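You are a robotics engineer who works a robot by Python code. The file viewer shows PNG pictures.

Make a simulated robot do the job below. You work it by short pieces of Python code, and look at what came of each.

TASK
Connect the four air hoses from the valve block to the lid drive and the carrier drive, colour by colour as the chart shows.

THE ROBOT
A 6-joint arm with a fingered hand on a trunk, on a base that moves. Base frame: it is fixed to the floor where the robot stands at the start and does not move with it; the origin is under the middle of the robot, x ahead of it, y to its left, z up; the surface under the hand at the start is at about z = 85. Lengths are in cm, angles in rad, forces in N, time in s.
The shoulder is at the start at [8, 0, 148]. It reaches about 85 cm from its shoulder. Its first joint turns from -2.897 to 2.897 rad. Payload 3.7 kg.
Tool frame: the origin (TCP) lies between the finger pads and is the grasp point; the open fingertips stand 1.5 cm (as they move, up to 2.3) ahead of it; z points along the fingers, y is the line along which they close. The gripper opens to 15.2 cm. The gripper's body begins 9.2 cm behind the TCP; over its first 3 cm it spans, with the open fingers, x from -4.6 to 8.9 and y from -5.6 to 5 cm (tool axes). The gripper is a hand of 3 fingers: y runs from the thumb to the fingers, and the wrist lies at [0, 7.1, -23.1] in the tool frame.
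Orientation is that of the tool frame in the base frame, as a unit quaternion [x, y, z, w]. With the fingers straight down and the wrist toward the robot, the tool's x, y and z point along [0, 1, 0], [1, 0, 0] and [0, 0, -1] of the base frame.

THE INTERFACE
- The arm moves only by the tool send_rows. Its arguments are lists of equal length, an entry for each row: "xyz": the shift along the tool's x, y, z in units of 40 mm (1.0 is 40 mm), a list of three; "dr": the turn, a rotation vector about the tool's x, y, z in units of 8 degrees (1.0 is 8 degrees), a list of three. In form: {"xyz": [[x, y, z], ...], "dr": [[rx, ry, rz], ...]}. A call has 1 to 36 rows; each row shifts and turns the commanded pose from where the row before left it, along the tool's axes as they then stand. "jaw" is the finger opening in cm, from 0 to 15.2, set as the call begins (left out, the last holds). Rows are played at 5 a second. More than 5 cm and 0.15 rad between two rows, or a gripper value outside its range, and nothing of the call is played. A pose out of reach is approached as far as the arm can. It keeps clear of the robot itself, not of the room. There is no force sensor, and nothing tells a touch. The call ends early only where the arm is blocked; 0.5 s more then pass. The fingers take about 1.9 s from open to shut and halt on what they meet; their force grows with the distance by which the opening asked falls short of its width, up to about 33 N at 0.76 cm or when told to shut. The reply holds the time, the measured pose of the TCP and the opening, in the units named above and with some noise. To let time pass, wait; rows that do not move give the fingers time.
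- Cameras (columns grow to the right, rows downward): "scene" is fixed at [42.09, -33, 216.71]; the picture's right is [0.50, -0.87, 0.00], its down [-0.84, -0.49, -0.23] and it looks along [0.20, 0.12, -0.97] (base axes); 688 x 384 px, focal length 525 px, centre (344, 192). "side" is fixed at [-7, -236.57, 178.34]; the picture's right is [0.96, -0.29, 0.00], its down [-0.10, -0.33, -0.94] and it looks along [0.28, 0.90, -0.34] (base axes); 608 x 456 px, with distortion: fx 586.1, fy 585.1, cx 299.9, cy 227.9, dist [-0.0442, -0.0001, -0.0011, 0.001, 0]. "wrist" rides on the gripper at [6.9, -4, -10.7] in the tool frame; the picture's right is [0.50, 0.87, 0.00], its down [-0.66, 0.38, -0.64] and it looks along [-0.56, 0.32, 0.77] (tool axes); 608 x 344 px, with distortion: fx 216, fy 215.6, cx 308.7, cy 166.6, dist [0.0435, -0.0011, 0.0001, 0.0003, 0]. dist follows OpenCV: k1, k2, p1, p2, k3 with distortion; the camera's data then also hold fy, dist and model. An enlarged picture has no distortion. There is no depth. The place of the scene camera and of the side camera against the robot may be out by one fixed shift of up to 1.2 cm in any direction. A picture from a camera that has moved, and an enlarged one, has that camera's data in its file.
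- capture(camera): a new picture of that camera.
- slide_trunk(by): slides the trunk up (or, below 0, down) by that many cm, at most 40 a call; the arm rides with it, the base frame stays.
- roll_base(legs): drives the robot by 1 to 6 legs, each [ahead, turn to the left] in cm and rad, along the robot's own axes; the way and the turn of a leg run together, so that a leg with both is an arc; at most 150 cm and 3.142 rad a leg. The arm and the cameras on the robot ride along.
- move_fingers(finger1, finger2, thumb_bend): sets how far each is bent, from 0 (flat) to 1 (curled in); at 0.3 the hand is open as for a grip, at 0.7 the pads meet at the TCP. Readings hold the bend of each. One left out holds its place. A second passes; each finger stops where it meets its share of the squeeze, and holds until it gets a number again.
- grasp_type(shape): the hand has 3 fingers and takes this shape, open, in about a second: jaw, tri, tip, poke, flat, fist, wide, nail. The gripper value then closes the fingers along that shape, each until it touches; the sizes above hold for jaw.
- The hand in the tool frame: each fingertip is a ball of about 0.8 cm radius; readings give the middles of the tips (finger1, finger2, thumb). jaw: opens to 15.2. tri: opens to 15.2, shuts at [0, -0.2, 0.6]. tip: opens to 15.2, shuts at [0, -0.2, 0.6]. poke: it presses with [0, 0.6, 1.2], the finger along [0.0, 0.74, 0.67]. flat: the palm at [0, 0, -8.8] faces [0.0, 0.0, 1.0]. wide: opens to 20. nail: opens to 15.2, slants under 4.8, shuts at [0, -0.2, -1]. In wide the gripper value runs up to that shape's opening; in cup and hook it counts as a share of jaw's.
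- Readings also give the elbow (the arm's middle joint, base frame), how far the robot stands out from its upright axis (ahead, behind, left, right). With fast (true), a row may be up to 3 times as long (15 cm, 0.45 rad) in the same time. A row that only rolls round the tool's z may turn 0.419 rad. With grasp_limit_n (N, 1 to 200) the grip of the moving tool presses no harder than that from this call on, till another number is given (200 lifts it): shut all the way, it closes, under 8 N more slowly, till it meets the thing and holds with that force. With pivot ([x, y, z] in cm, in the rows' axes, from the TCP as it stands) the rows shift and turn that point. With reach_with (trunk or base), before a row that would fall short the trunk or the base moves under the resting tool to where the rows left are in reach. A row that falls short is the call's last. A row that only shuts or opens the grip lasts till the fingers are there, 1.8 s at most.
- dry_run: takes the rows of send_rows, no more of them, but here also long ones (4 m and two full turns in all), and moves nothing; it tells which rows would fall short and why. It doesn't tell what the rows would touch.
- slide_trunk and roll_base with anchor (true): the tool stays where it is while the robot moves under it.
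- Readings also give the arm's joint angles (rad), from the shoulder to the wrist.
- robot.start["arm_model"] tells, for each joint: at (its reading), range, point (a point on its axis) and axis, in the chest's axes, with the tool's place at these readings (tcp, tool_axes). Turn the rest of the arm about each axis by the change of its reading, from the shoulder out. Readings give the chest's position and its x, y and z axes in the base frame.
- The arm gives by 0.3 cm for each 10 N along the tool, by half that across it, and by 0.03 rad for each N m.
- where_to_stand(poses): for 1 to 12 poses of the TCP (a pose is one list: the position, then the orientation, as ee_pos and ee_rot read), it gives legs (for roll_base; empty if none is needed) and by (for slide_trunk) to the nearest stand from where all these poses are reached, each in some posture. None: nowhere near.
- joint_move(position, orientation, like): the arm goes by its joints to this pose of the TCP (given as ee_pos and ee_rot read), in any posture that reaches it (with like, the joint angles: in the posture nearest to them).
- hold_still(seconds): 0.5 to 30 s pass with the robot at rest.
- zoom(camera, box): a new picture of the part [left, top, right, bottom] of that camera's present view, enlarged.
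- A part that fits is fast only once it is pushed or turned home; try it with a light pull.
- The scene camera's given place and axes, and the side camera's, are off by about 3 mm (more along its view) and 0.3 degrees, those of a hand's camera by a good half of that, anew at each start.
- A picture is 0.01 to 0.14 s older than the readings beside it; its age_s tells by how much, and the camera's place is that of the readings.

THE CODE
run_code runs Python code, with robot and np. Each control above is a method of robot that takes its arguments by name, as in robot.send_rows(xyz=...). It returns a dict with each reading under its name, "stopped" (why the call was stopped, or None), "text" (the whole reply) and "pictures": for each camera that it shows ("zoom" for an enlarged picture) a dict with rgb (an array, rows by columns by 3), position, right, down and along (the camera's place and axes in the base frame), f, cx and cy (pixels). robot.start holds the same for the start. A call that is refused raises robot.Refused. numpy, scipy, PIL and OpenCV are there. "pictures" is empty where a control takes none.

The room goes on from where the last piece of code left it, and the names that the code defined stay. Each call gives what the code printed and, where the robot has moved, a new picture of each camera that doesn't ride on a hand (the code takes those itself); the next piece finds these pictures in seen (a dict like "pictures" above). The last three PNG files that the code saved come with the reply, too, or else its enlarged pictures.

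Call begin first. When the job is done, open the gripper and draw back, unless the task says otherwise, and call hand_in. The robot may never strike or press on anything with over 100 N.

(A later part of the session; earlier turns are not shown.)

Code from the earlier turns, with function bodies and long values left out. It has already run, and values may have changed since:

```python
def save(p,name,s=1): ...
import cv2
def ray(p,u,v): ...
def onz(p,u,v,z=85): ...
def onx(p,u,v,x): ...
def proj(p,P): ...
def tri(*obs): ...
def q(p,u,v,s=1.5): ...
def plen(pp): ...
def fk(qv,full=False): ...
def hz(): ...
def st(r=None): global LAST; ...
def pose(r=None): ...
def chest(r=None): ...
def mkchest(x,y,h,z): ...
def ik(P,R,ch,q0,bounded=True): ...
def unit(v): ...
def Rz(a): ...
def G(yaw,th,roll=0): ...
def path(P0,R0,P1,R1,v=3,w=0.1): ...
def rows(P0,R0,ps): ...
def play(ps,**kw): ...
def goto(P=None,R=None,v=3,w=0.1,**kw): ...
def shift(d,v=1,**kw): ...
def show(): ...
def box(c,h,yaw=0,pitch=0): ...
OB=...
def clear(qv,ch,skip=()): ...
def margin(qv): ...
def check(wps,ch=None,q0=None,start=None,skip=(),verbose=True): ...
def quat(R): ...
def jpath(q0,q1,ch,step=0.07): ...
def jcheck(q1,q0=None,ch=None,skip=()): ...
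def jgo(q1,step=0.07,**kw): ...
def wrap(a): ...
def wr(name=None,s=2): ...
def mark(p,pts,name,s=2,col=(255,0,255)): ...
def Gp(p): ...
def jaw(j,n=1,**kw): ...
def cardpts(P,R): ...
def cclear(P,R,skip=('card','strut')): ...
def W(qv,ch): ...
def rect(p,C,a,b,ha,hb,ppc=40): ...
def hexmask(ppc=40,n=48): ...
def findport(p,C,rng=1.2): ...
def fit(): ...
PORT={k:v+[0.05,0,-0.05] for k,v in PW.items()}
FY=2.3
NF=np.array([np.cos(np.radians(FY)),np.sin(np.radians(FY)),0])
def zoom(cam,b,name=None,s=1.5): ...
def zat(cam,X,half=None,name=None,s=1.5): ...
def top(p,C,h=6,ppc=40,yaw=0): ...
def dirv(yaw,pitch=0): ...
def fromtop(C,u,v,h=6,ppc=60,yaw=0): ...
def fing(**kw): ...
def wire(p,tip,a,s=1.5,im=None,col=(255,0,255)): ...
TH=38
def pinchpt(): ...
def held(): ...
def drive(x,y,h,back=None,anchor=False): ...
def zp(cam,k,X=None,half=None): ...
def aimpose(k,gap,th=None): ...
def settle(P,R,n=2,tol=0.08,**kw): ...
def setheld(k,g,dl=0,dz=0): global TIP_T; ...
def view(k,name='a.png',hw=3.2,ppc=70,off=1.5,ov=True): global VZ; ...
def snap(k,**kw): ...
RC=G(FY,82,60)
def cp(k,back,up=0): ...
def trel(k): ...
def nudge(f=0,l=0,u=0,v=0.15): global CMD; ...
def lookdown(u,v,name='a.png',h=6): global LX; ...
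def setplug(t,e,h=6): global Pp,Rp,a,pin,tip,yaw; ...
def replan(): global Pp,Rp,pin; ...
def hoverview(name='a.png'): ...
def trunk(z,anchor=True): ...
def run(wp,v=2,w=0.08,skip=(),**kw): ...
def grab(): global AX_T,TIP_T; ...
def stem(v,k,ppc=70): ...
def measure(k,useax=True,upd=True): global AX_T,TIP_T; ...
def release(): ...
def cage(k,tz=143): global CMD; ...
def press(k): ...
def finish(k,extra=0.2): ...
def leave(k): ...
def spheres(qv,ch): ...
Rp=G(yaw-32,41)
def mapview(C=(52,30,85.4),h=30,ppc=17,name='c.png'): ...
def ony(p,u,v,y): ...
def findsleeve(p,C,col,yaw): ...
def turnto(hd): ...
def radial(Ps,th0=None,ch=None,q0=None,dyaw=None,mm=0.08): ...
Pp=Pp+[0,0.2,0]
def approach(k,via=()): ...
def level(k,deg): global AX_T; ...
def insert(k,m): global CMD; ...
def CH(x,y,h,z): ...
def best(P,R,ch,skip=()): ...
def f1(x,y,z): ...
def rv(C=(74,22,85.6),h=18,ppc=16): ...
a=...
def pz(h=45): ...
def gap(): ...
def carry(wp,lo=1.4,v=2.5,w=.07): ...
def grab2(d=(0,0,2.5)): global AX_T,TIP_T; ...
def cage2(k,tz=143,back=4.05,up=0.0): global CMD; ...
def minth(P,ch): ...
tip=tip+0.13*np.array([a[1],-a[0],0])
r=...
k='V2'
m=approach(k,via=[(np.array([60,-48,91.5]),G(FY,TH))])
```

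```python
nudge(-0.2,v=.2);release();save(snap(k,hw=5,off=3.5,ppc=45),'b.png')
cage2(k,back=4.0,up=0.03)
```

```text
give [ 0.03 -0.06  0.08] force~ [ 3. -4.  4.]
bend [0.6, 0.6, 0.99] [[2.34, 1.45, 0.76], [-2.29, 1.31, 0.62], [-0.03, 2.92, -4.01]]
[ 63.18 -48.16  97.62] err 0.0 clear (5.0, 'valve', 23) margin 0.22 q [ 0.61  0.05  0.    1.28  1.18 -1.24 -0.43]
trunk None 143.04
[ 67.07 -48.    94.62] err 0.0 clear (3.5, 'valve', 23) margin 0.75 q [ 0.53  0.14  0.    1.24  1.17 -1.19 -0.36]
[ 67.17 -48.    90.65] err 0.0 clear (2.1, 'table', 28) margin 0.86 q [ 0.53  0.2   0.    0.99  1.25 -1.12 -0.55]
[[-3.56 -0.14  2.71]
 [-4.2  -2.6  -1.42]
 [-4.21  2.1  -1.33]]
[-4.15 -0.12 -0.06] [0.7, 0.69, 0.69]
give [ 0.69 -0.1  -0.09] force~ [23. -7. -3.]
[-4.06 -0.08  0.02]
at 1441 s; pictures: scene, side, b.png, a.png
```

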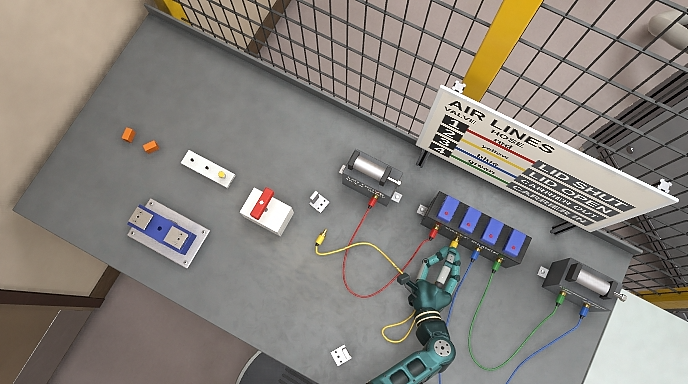

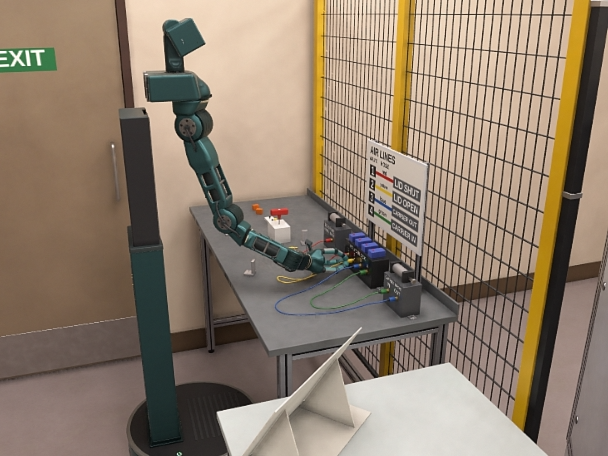

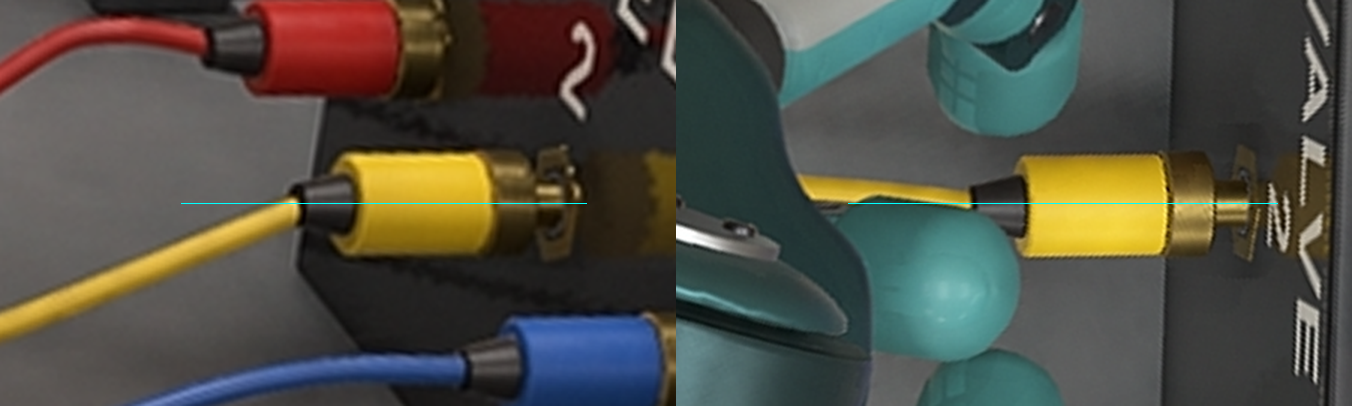

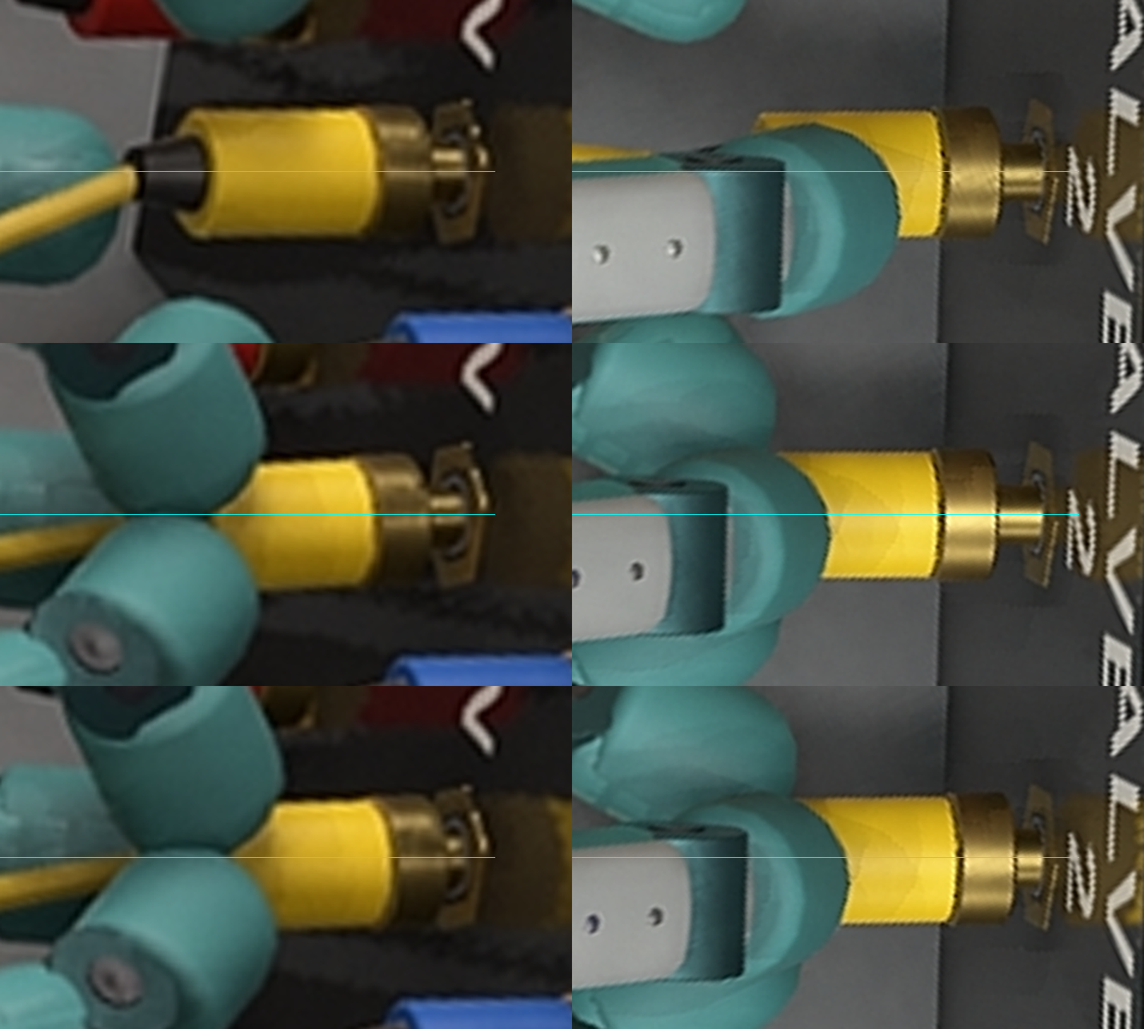

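```python
nudge(0.45,0.05,0.1);print(trel(k).mean(0));save(snap(k),'a.png',0.9)
```

```text
give [ 0.58 -0.06 -0.11] force~ [19. -4. -5.]
[-3.5  -0.07  0.14]
at 1442 s; pictures: scene, side, a.png
```

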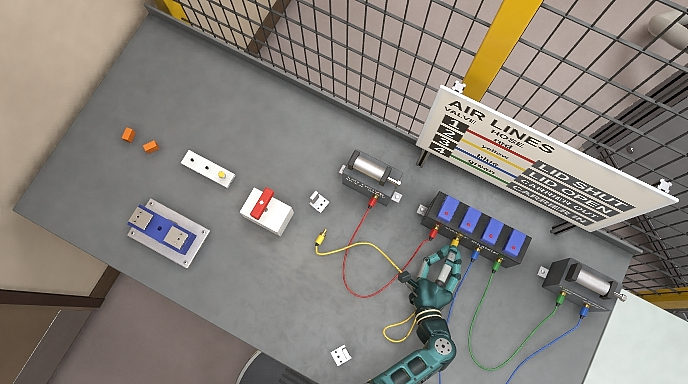

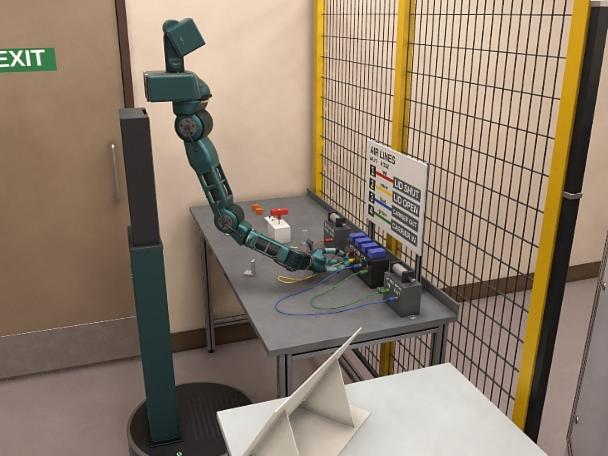

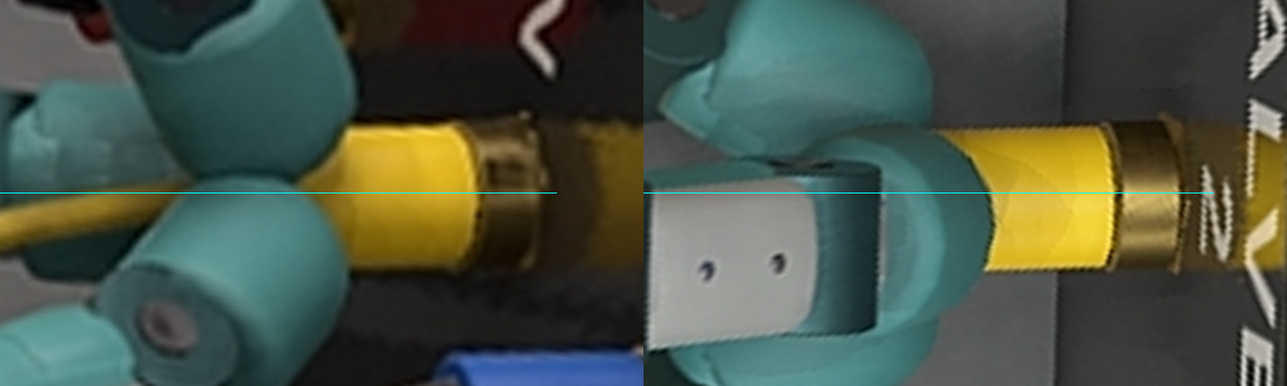

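```python
finish(k,0.15);leave(k)
run([((58,-45,103),G(0,48))],v=2.5)
fing(thumb_bend=1.0);fing(finger1=0.6,finger2=0.6)
lookdown(320,240);show()
Cb=np.array([63.5,-16,85.9]);z=zat('scene',Cb);im=top(z,Cb,8,40)
for gx in range(56,72,2):
    for gy in range(-24,-8,2):
        u=int((Cb[1]-gy+8)*40);v=int((Cb[0]-gx+8)*40);cv2.drawMarker(im,(u,v),(0,255,255),0,6)
        if gx%4==0 and gy%4==0: cv2.putText(im,f'{gx},{gy}',(u+3,v-3),0,.35,(0,255,255))
save(im,'b.png')
c,C=chest();k='LO'
check([(cp(k,8,7),RC),(cp(k,4.1,4),RC),(cp(k,4.1,0),RC),(cp(k,3.0,0),RC)],ch=(np.r_[c[:2],143],C),skip=('table',))
```

```text
give [ 0.72 -0.07 -0.11] force~ [24. -4. -4.]
give [-0.24  0.02 -0.21] force~ [ -9.   1. -15.]
trunk None 147.74
[ 58. -45. 103.] err 0.0 clear (9.1, 'valve', 23) margin 0.06 q [ 0.23  0.06  0.    2.03  0.03 -1.95 -0.22]
off by [0.14 0.15 0.23] 0.3
bend [0.6, 0.6, 1.0] [[2.34, 1.38, 0.59], [-2.42, 1.45, 0.61], [-0.05, 2.89, -4.27]]
bend [0.6, 0.6, 1.0] [[2.34, 1.38, 0.59], [-2.42, 1.45, 0.61], [0.06, 3.0, -3.98]]
[ 55.15 -18.83  85.75]
t 1459.6 tcp [58.13, -44.86, 103.2] q [0.232, 0.066, 0.0, 2.026, 0.04, -1.962, -0.213] base [8.25, -38.43, 0.007] chest z 147.67 tips [[2.34, 1.38, 0.59], [-2.42, 1.45, 0.61], [0.06, 3.0, -3.98]]
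[ 62.01 -20.09  97.62] err 0.65 clear (5.8, 'br2', 30) margin 0.0 q [-0.44 -0.1   0.    1.64  0.54 -0.48  0.64]
[ 65.91 -19.94  94.62] err 0.0 clear (2.3, 'br2', 30) margin 1.05 q [-0.39  0.02  0.    1.39  0.78 -0.41  0.37]
[ 65.91 -19.94  90.62] err 0.0 clear (0.4, 'br2', 30) margin 1.13 q [-0.39  0.07  0.    1.16  1.17 -0.31 -0.04]
[ 67.01 -19.89  90.62] err 0.0 clear (-0.0, 'br2', 31) margin 1.08 q [-0.37  0.11  0.    1.12  1.21 -0.32 -0.09]
at 1460 s; pictures: scene, side, c.png, a.png, b.png
```

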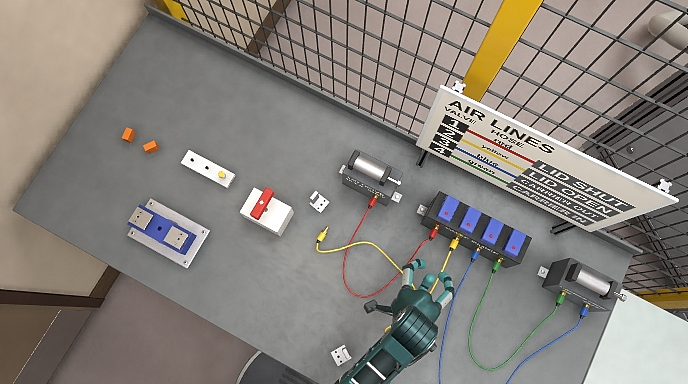

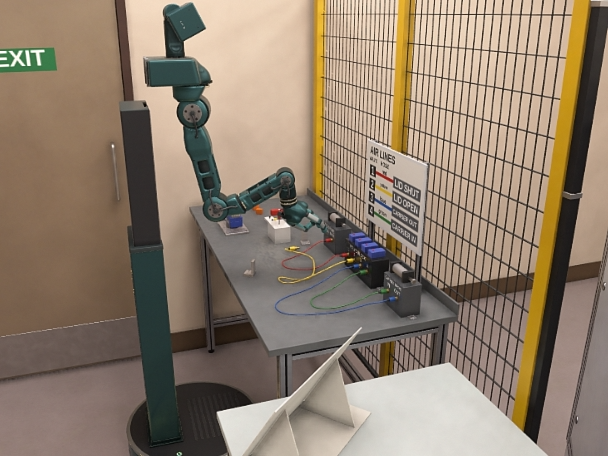

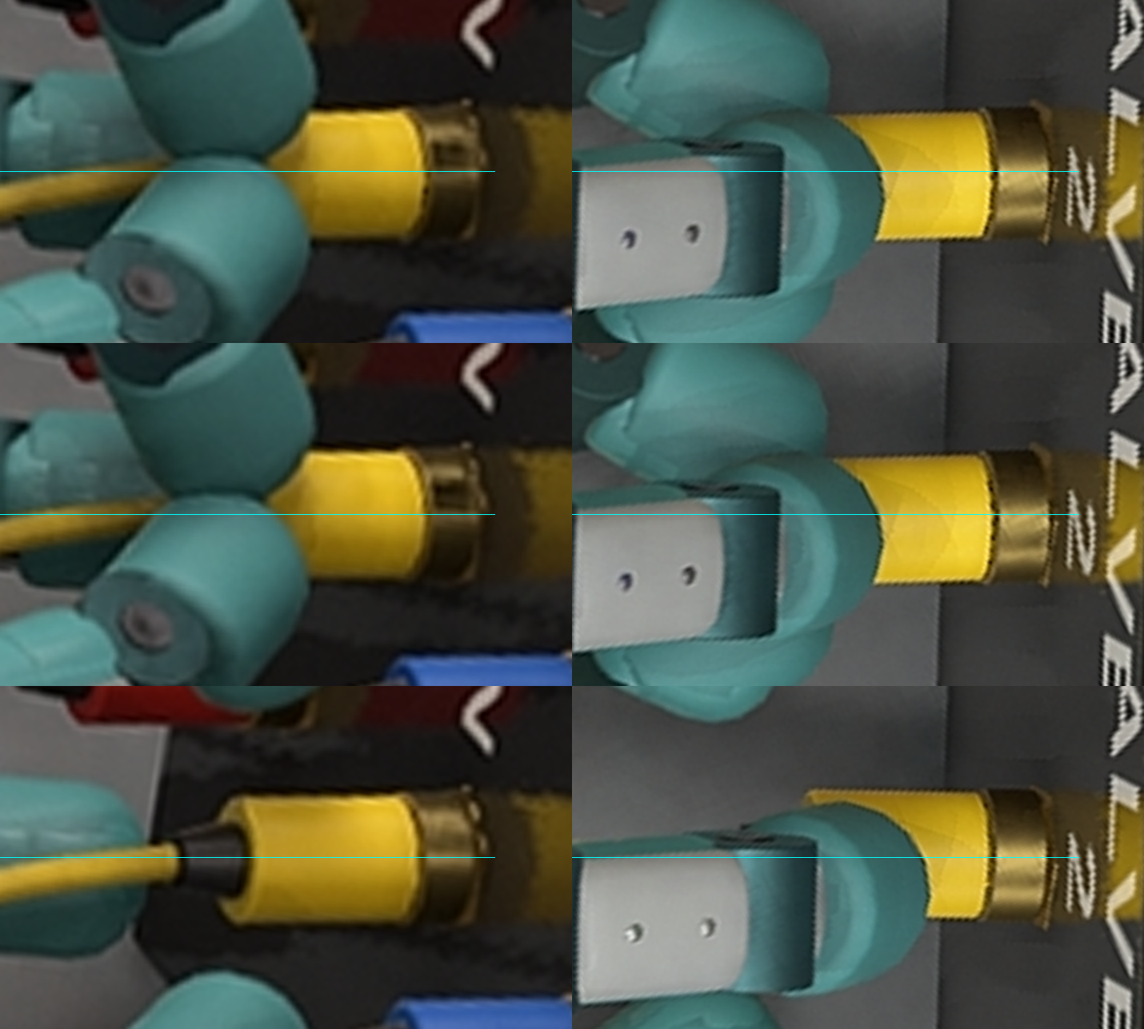

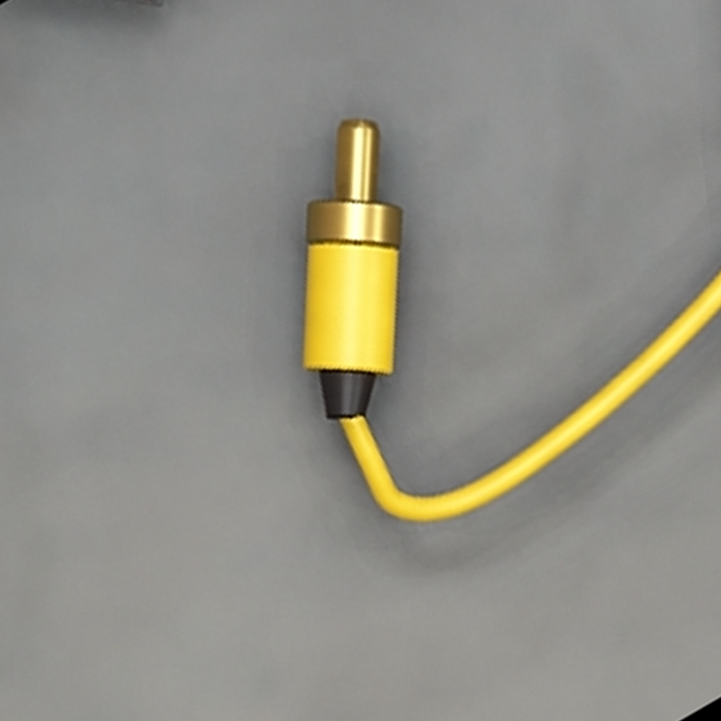

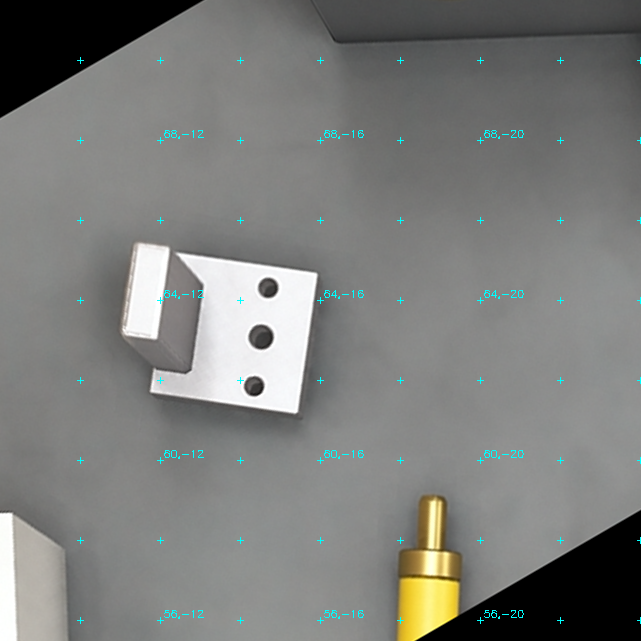

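```python
OB['br2']=(np.array([63.2,-13.8,85.5]),Rz(np.radians(-7)),np.array([1.9,1.9,0.55]))
OB['br2u']=(np.array([63.3,-12.45,88.5]),Rz(np.radians(-7)),np.array([1.2,0.5,3.2]))
setplug((359,119),(345,418));tip=tip-0.15*a;replan()
if run([((56,-24,101),G(0,44)),(Pp+[0,0,7],Rp),(Pp+[0,0,2.3],Rp)],v=2.5,skip=('table',)): hoverview()
check([(Pp,Rp)],skip=('table',));show()
```

```text
tip [ 59.16 -18.81  85.75] yaw -2.7 len 4.99
[ 56. -24. 101.] err 0.0 clear (12.6, 'valve', 23) margin 0.04 q [-0.46  0.1   0.    1.93 -0.03 -1.97  0.44]
[ 54.76 -18.61  92.76] err 0.0 clear (6.2, 'br2u', 23) margin 0.09 q [-0.59  0.18  0.    1.55  0.02 -1.75  0.64]
[ 54.76 -18.61  88.06] err 0.0 clear (4.4, 'key', 26) margin 0.34 q [-0.59  0.19  0.    1.36  0.02 -1.57  0.64]
off by [-0.31 -0.09 -0.22] 0.5
off by [ 0.32 -0.   -0.09] 0.5
[ 54.76 -18.61  85.76] err 0.0 clear (4.1, 'br2', 23) margin 0.53 q [-0.59  0.2   0.    1.25  0.02 -1.48  0.64]
t 1464.7 tcp [54.74, -18.55, 88.19] q [-0.588, 0.183, 0.0, 1.368, 0.023, -1.581, 0.635] base [8.25, -38.43, 0.007] chest z 147.67 tips [[2.34, 1.38, 0.59], [-2.42, 1.45, 0.61], [0.06, 3.0, -3.98]]
at 1465 s; pictures: scene, side, a.png
```

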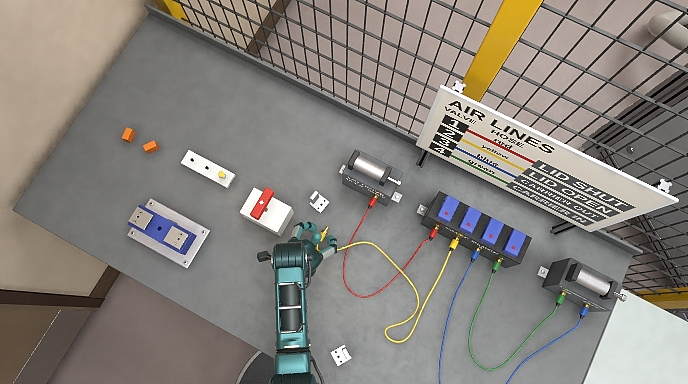

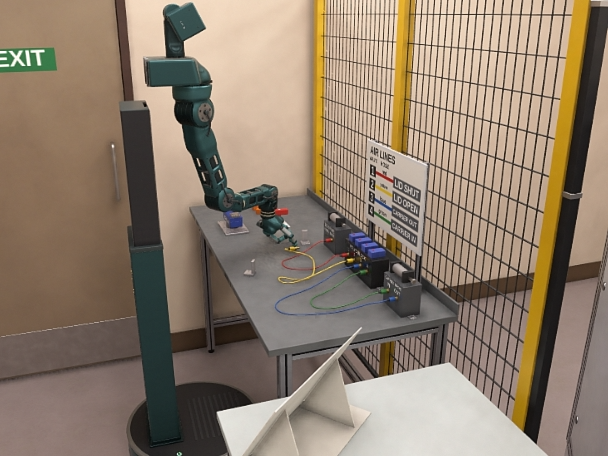

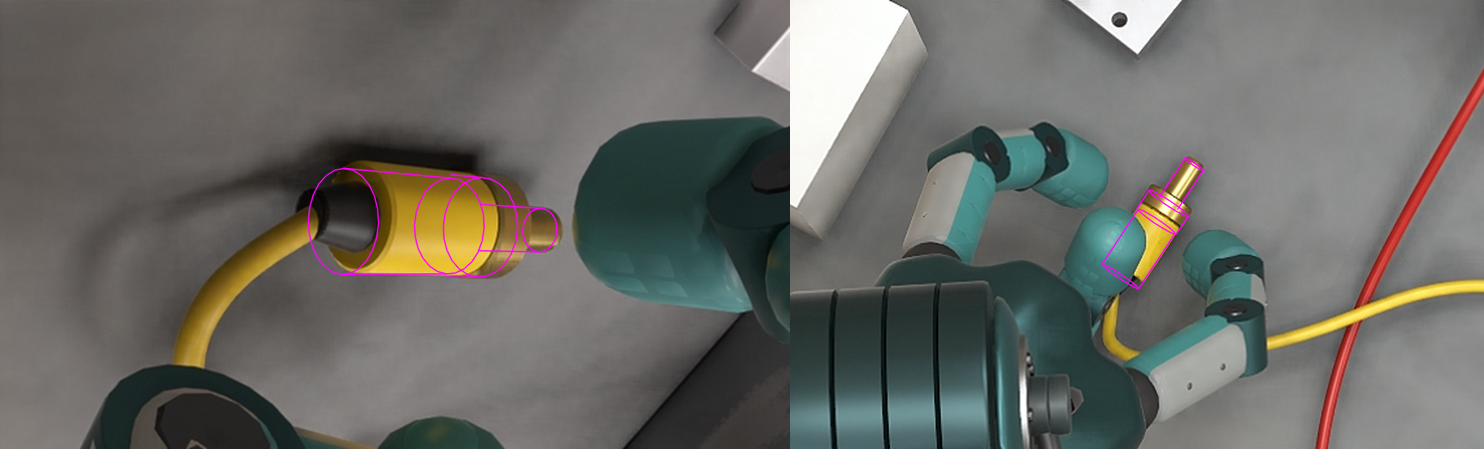

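```python
tip=tip+0.08*np.array([-a[1],a[0],0]);replan();k='LO'
grab2((0,0,2.5))
if gap()>2.4:
    m=approach(k,via=[(np.array([56,-20,92.]),G(FY,TH))]);print(m)
```

```text
bend [0.65, 0.64, 1.0] [[1.2, 0.67, 1.08], [-1.37, 0.78, 1.1], [0.06, 3.0, -3.98]]
pinch [ 56.13 -18.7   86.  ] want [ 55.72 -18.57  85.75]
[[1.2, 0.67, 1.08], [-1.44, 0.79, 1.21]]
[ 56. -20.  92.] err 0.0 clear (4.1, 'table', 24) margin 0.28 q [-0.52  0.17  0.    1.53  0.02 -1.73  0.48]
[ 64.47 -19.92  91.17] err 0.0 clear (3.6, 'br2u', 26) margin 0.32 q [-0.43  0.41  0.    1.13  0.01 -1.56  0.39]
[[1.2, 0.67, 1.08], [-1.44, 0.79, 1.21]]
side len 0.84 slope -2.3; scene len 1.0 slope -1.2; tip [-1.81 -0.03 -0.14] [0.03, 0.03] yaw,pitch [0.97 1.88]
side len 0.83 slope 0.5; scene len 1.0 slope -0.7; tip [-0.95  0.05 -0.09] [0.02, 0.02] yaw,pitch [ 0.73 -0.76]
[-0.95  0.05 -0.09]
at 1475 s; pictures: scene, side, b.png, a.png
```

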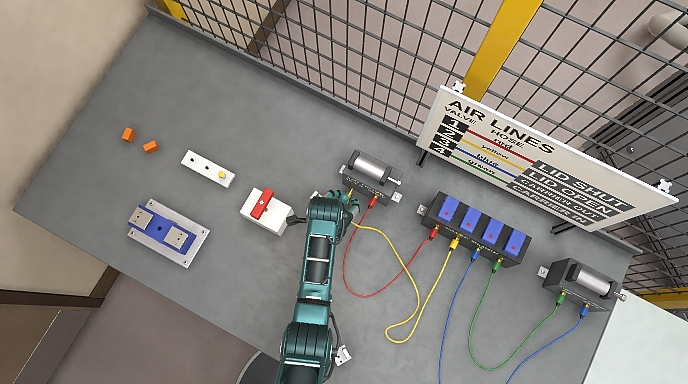

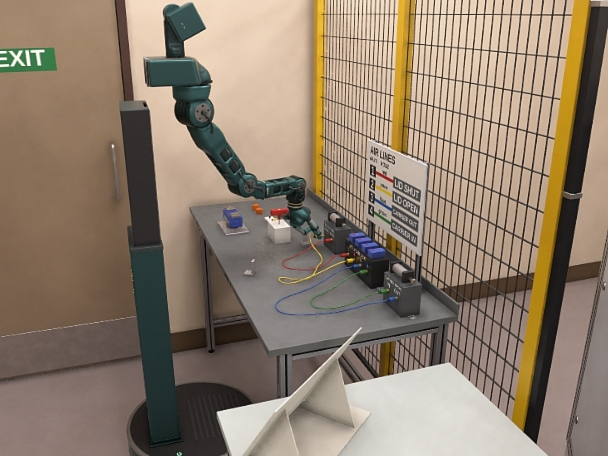

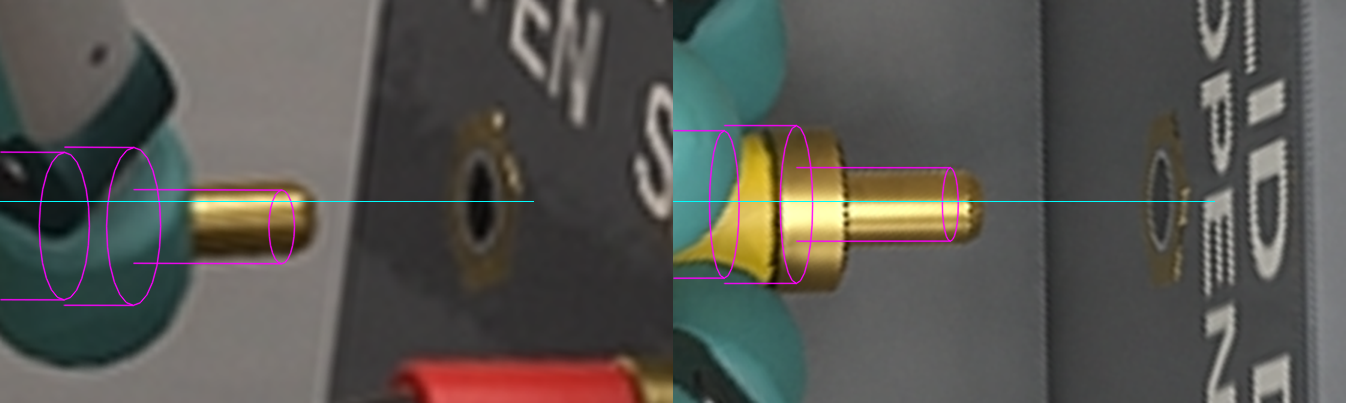

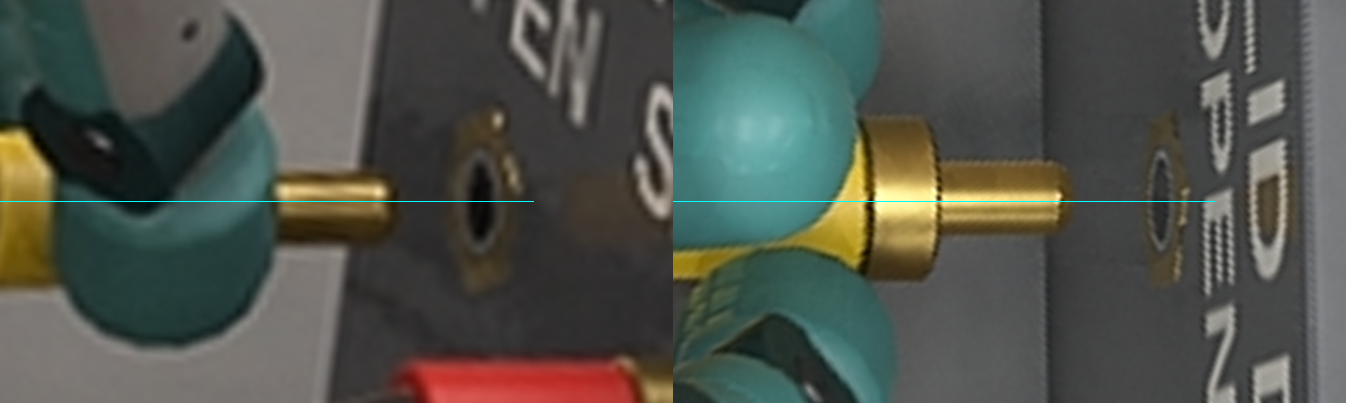

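```python
insert(k,m*[1,.5,1.0]);print(LAST['fingertips'][:2])
nudge(0.65,0,0.06);save(snap(k,off=1.9),'b.png',0.9);print(LAST['fingertips'][:2])
```

```text
give [ 0.1  -0.1  -0.22] force~ [ 2. -7. -9.]
give [0.17 0.02 0.05] force~ [10.  1.  5.]
[[1.2, 0.67, 1.08], [-1.44, 0.79, 1.21]]
give [ 0.37  0.07 -0.17] force~ [18.  5. -2.]
[[1.2, 0.67, 1.08], [-1.44, 0.79, 1.21]]
at 1481 s; pictures: scene, side, a.png, b.png
```

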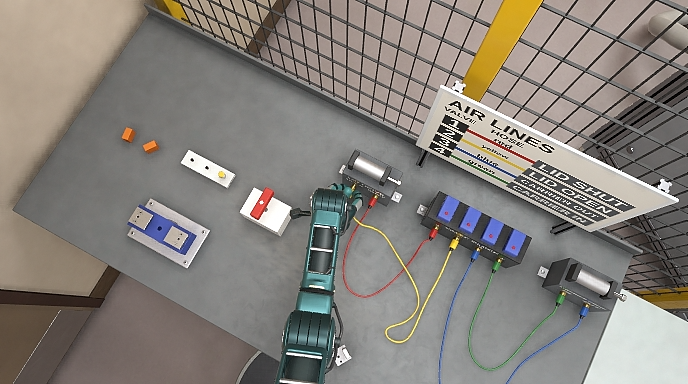

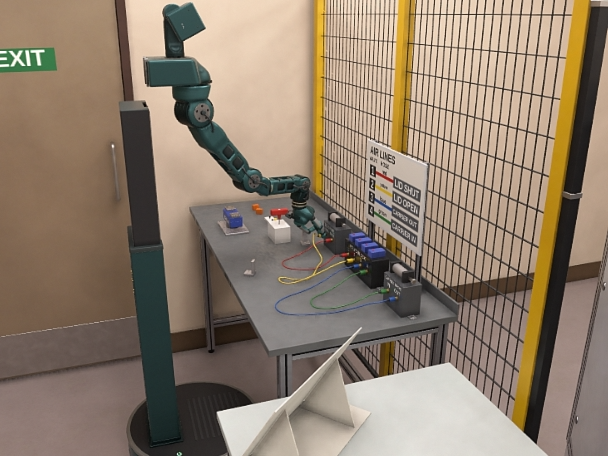

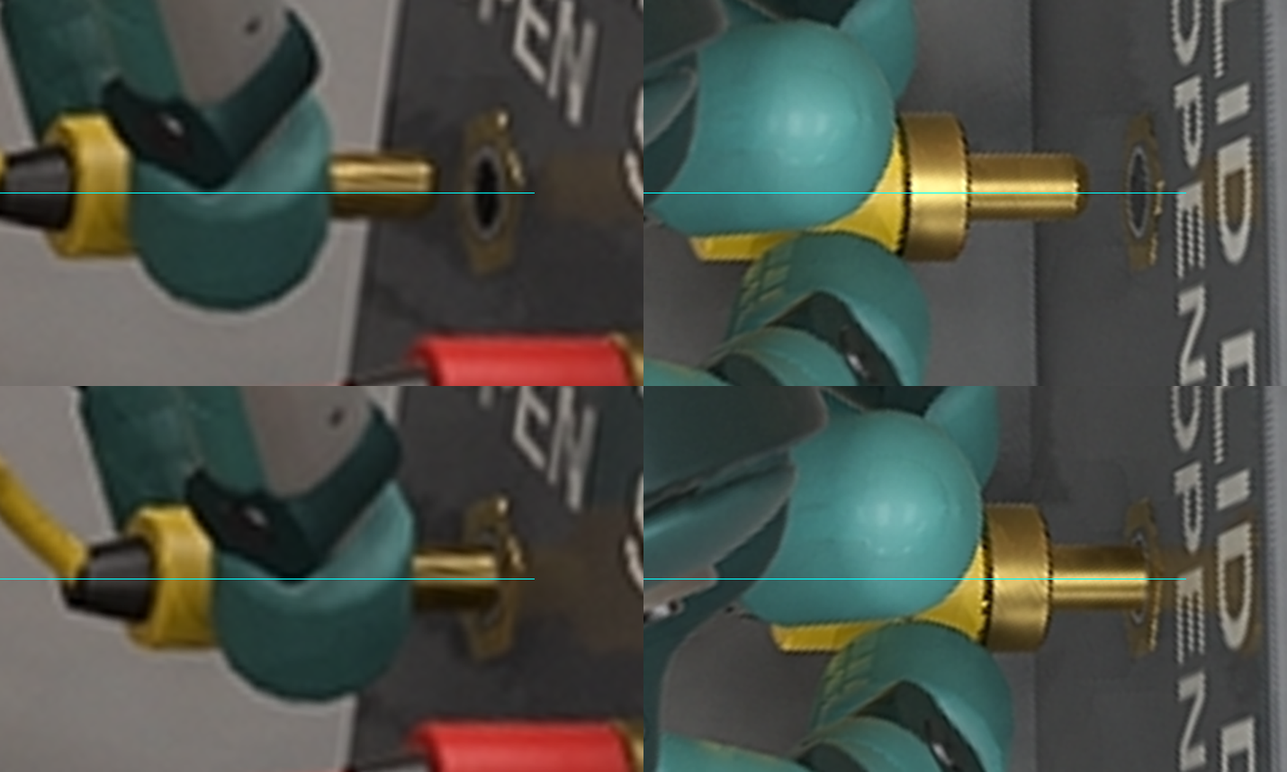

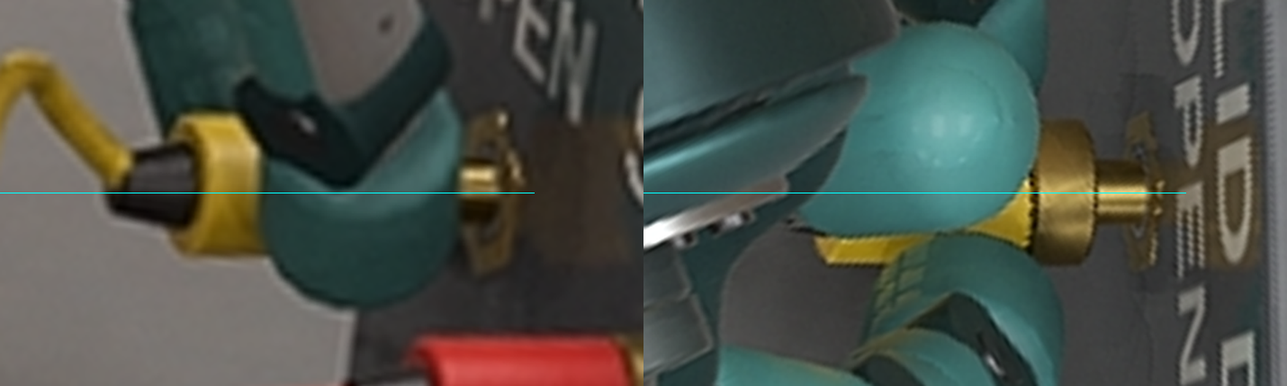

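```python
nudge(0.15,0,-0.03);nudge(-0.35,v=.2);release();save(snap(k,hw=5,off=3.5,ppc=45),'b.png')
RC0=RC.copy();jaw(3.2);c,C=chest()
for dy in (0,5,8):
    RC=Rz(np.radians(dy))@RC0;print(dy)
    check([(cp(k,8,7),RC),(cp(k,4.0,4),RC),(cp(k,3.9,0),RC),(cp(k,3.0,0),RC)],ch=(np.r_[c[:2],145],C),skip=('table',))
RC=RC0
```

```text
give [ 0.41 -0.08 -0.28] force~ [18. -5. -6.]
give [ 0.14 -0.06 -0.01] force~ [ 7. -4.  2.]
bend [0.6, 0.6, 1.0] [[2.35, 1.44, 0.65], [-2.31, 1.39, 0.8], [0.06, 3.0, -3.98]]
0
[ 62.01 -20.09  97.62] err 0.0 clear (5.0, 'br2u', 30) margin 0.19 q [-0.43 -0.09  0.    1.55  0.63 -0.41  0.54]
[ 66.01 -19.93  94.62] err 0.0 clear (1.4, 'br2u', 30) margin 1.13 q [-0.38  0.05  0.    1.27  0.95 -0.36  0.19]
[ 66.11 -19.93  90.62] err 0.0 clear (1.1, 'br2', 30) margin 0.98 q [-0.38  0.12  0.    1.01  1.49 -0.29 -0.38]
[ 67.01 -19.89  90.62] err 0.0 clear (1.1, 'br2', 30) margin 0.94 q [-0.37  0.15  0.    0.97  1.53 -0.3  -0.42]
5
[ 62.02 -20.14  97.62] err 0.0 clear (5.3, 'lid', 23) margin 0.19 q [-0.35 -0.09  0.    1.55  0.85 -0.53  0.27]
[ 66.01 -19.98  94.62] err 0.0 clear (1.9, 'br2u', 30) margin 1.13 q [-0.31  0.05  0.    1.27  1.09 -0.49 -0.01]
[ 66.11 -19.98  90.62] err 0.0 clear (1.1, 'br2', 30) margin 0.98 q [-0.31  0.12  0.    1.01  1.46 -0.43 -0.42]
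[ 67.01 -19.94  90.62] err 0.0 clear (1.1, 'br2', 30) margin 0.94 q [-0.3   0.15  0.    0.97  1.48 -0.44 -0.45]
8
[ 62.02 -20.17  97.62] err 0.0 clear (5.3, 'lid', 23) margin 0.19 q [-0.31 -0.09  0.    1.55  0.94 -0.61  0.16]
[ 66.02 -20.01  94.62] err 0.0 clear (2.2, 'br2u', 30) margin 1.13 q [-0.27  0.06  0.    1.27  1.14 -0.57 -0.09]
[ 66.12 -20.01  90.62] err 0.0 clear (1.2, 'br2', 30) margin 0.97 q [-0.27  0.13  0.    1.01  1.44 -0.51 -0.45]
[ 67.02 -19.97  90.62] err 0.0 clear (1.2, 'br2', 30) margin 0.93 q [-0.26  0.16  0.    0.96  1.46 -0.52 -0.47]
at 1487 s; pictures: scene, side, b.png
```

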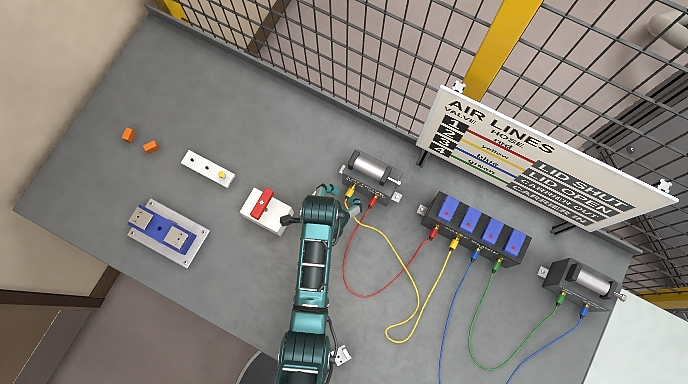

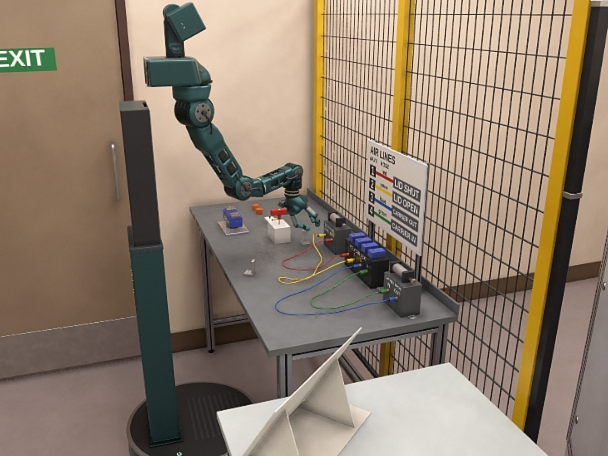

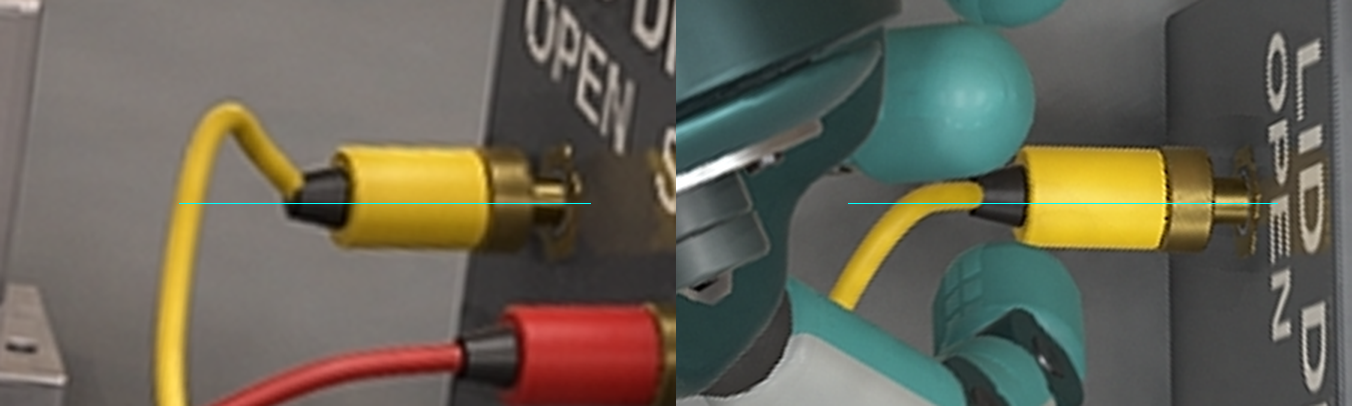

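```python
RC=Rz(np.radians(4))@RC0
if run([(cp(k,8,7),RC)]):
    trunk(144)
    if run([(cp(k,4.0,4.5),RC),(cp(k,3.9,0.03),RC)],v=0.9):
        settle(cp(k,3.9,0.03),RC,n=1);CMD=pose()[0].copy()
        ims=[snap(k)];print(trel(k));zat('scene',PORT[k]-5*NF,57,'b.png',1.3)
        jaw(0,grasp_limit_n=200);st();print(trel(k).mean(0),LAST['bend']);ims.append(snap(k));save(np.vstack(ims),'a.png',0.9)
```

```text
[ 62.02 -20.13  97.62] err 0.0 clear (5.3, 'lid', 23) margin 0.29 q [-0.37 -0.07  0.    1.42  0.99 -0.43  0.12]
trunk None 144.41
[ 66.01 -19.97  95.12] err 0.0 clear (1.7, 'br2u', 30) margin 1.1 q [-0.33  0.04  0.    1.34  0.99 -0.48  0.11]
[ 66.11 -19.97  90.65] err 0.0 clear (1.1, 'br2', 30) margin 1.03 q [-0.32  0.11  0.    1.06  1.39 -0.41 -0.33]
[[-3.7  -0.04  2.29]
 [-4.11 -2.24 -1.36]
 [-4.32  2.06 -1.46]]
[-3.98 -0.06 -0.  ] [0.7, 0.7, 0.68]
at 1499 s; pictures: scene, side, b.png, a.png
```

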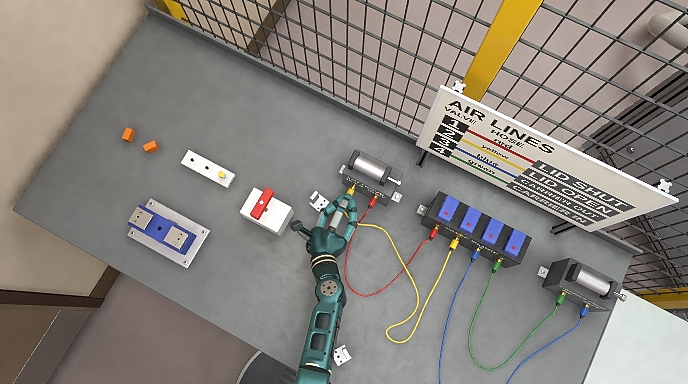

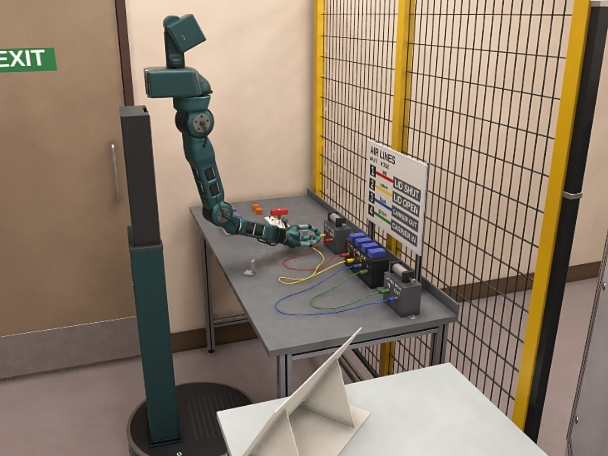

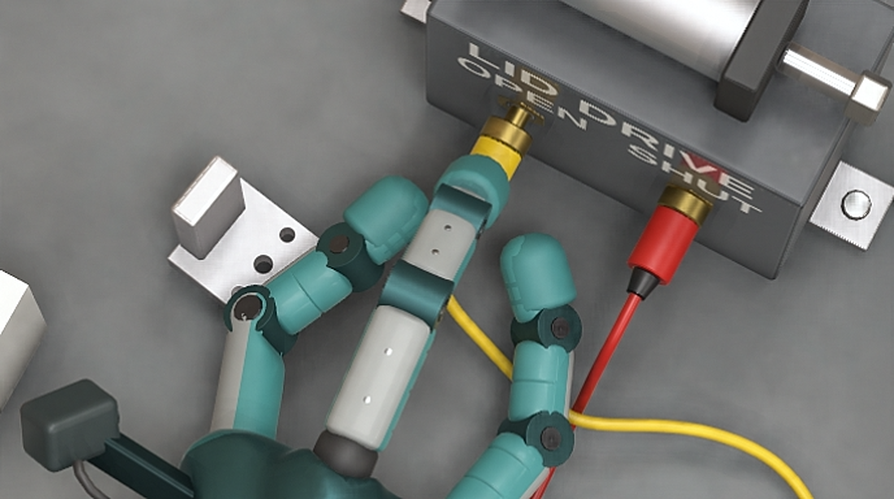

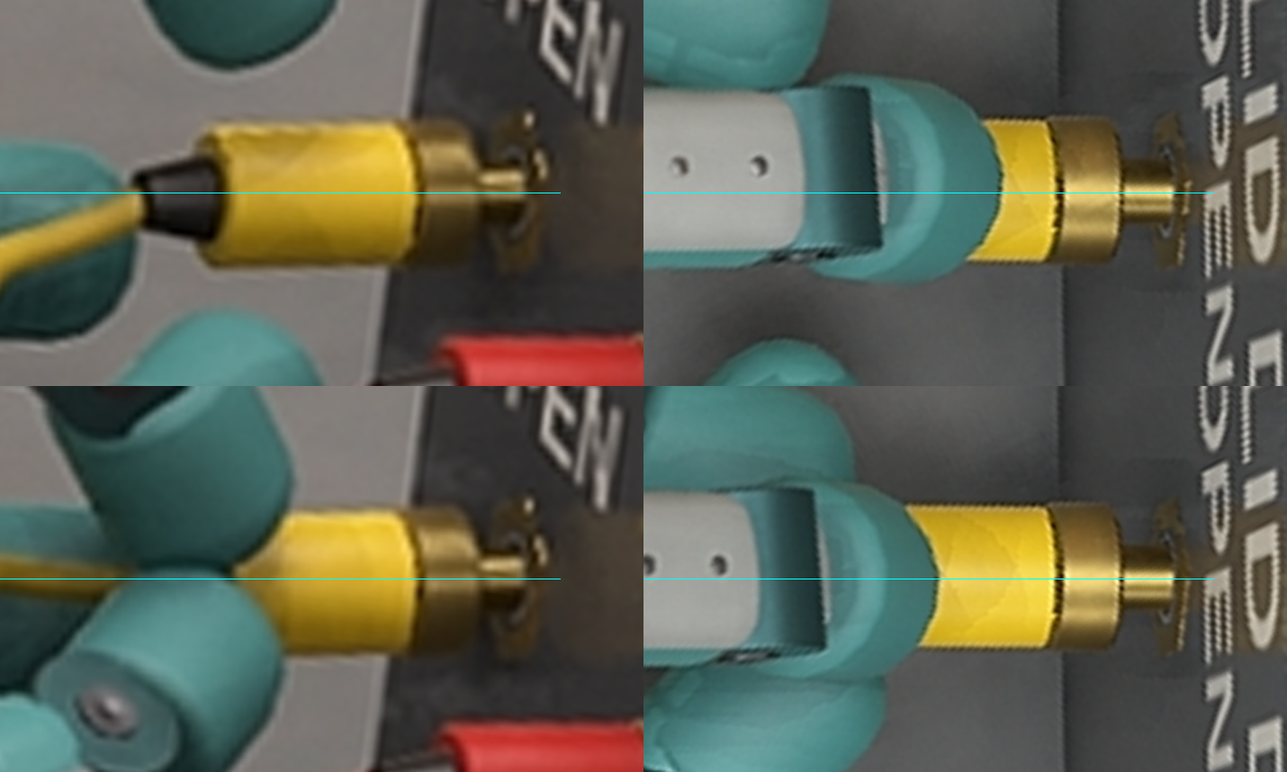

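```python
nudge(0.7,0,0.08);print(trel(k).mean(0));ims=[snap(k)]
nudge(0.45,0,0.04);print(trel(k).mean(0));ims.append(snap(k));save(np.vstack(ims),'a.png',0.9)
```

```text
give [ 0.51  0.06 -0.19] force~ [ 16.   3. -10.]
[-3.81 -0.1   0.14]
give [ 0.46  0.16 -0.21] force~ [ 14.   9. -12.]
[-3.34 -0.2   0.21]
at 1503 s; pictures: scene, side, a.png
```

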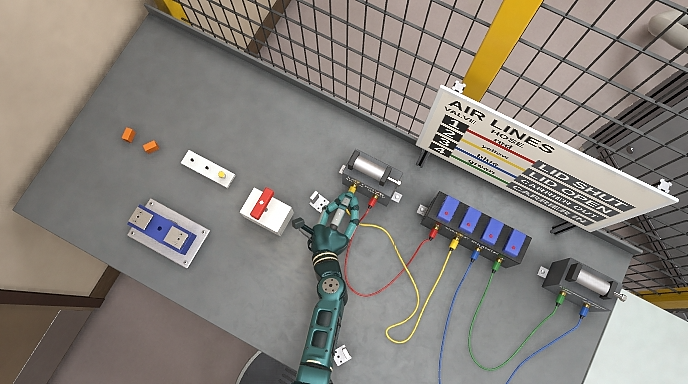

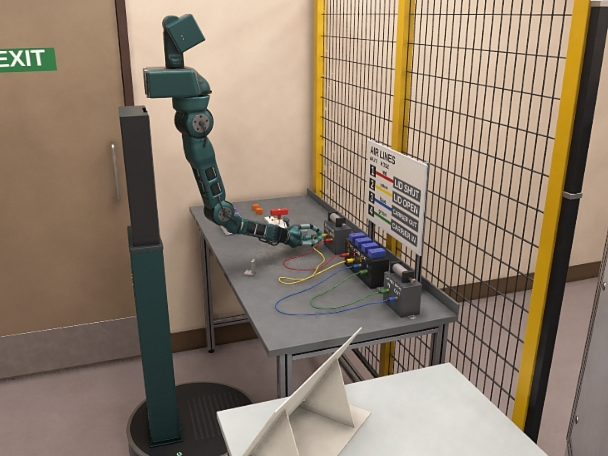

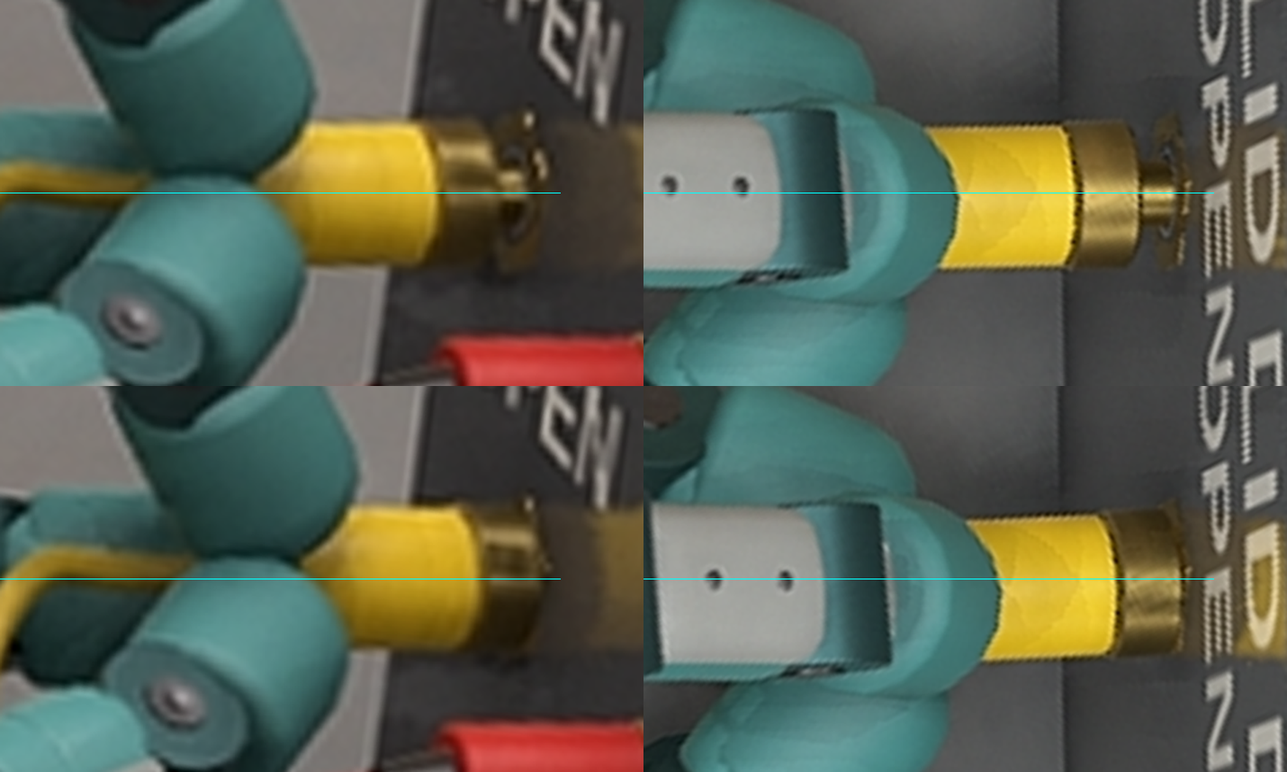

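```python
nudge(0.3,0.08,-0.06);ims=[snap(k)]
g=(CMD-pose()[0])@NF
nudge(-g-0.25,v=.25);ims.append(snap(k))
jaw(3.2);st();ims.append(snap(k));save(np.vstack(ims),'c.png',0.8)
goto(cp(k,4.2,5),RC,v=0.9);goto(cp(k,9,10),RC,v=2);trunk(148);RC=RC0
run([((58,-25,112),G(10,70))],v=2.5);show()
```

```text
give [ 0.75  0.2  -0.23] force~ [ 24.  12. -12.]
give [-0.15  0.14 -0.28] force~ [ -7.  10. -19.]
trunk None 147.74
[ 58. -25. 112.] err 0.0 clear (9.1, 'br2u', 30) margin 0.29 q [-0.41 -0.05  0.    2.27 -0.12 -1.71  0.19]
t 1515.8 tcp [57.99, -25.1, 111.84] q [-0.403, -0.052, 0.0, 2.272, -0.115, -1.705, 0.187] base [8.25, -38.43, 0.007] chest z 147.73 tips [[2.03, 1.2, 0.55], [-2.11, 1.24, 0.61], [0.06, -2.47, 0.63]]
at 1516 s; pictures: scene, side, c.png
```

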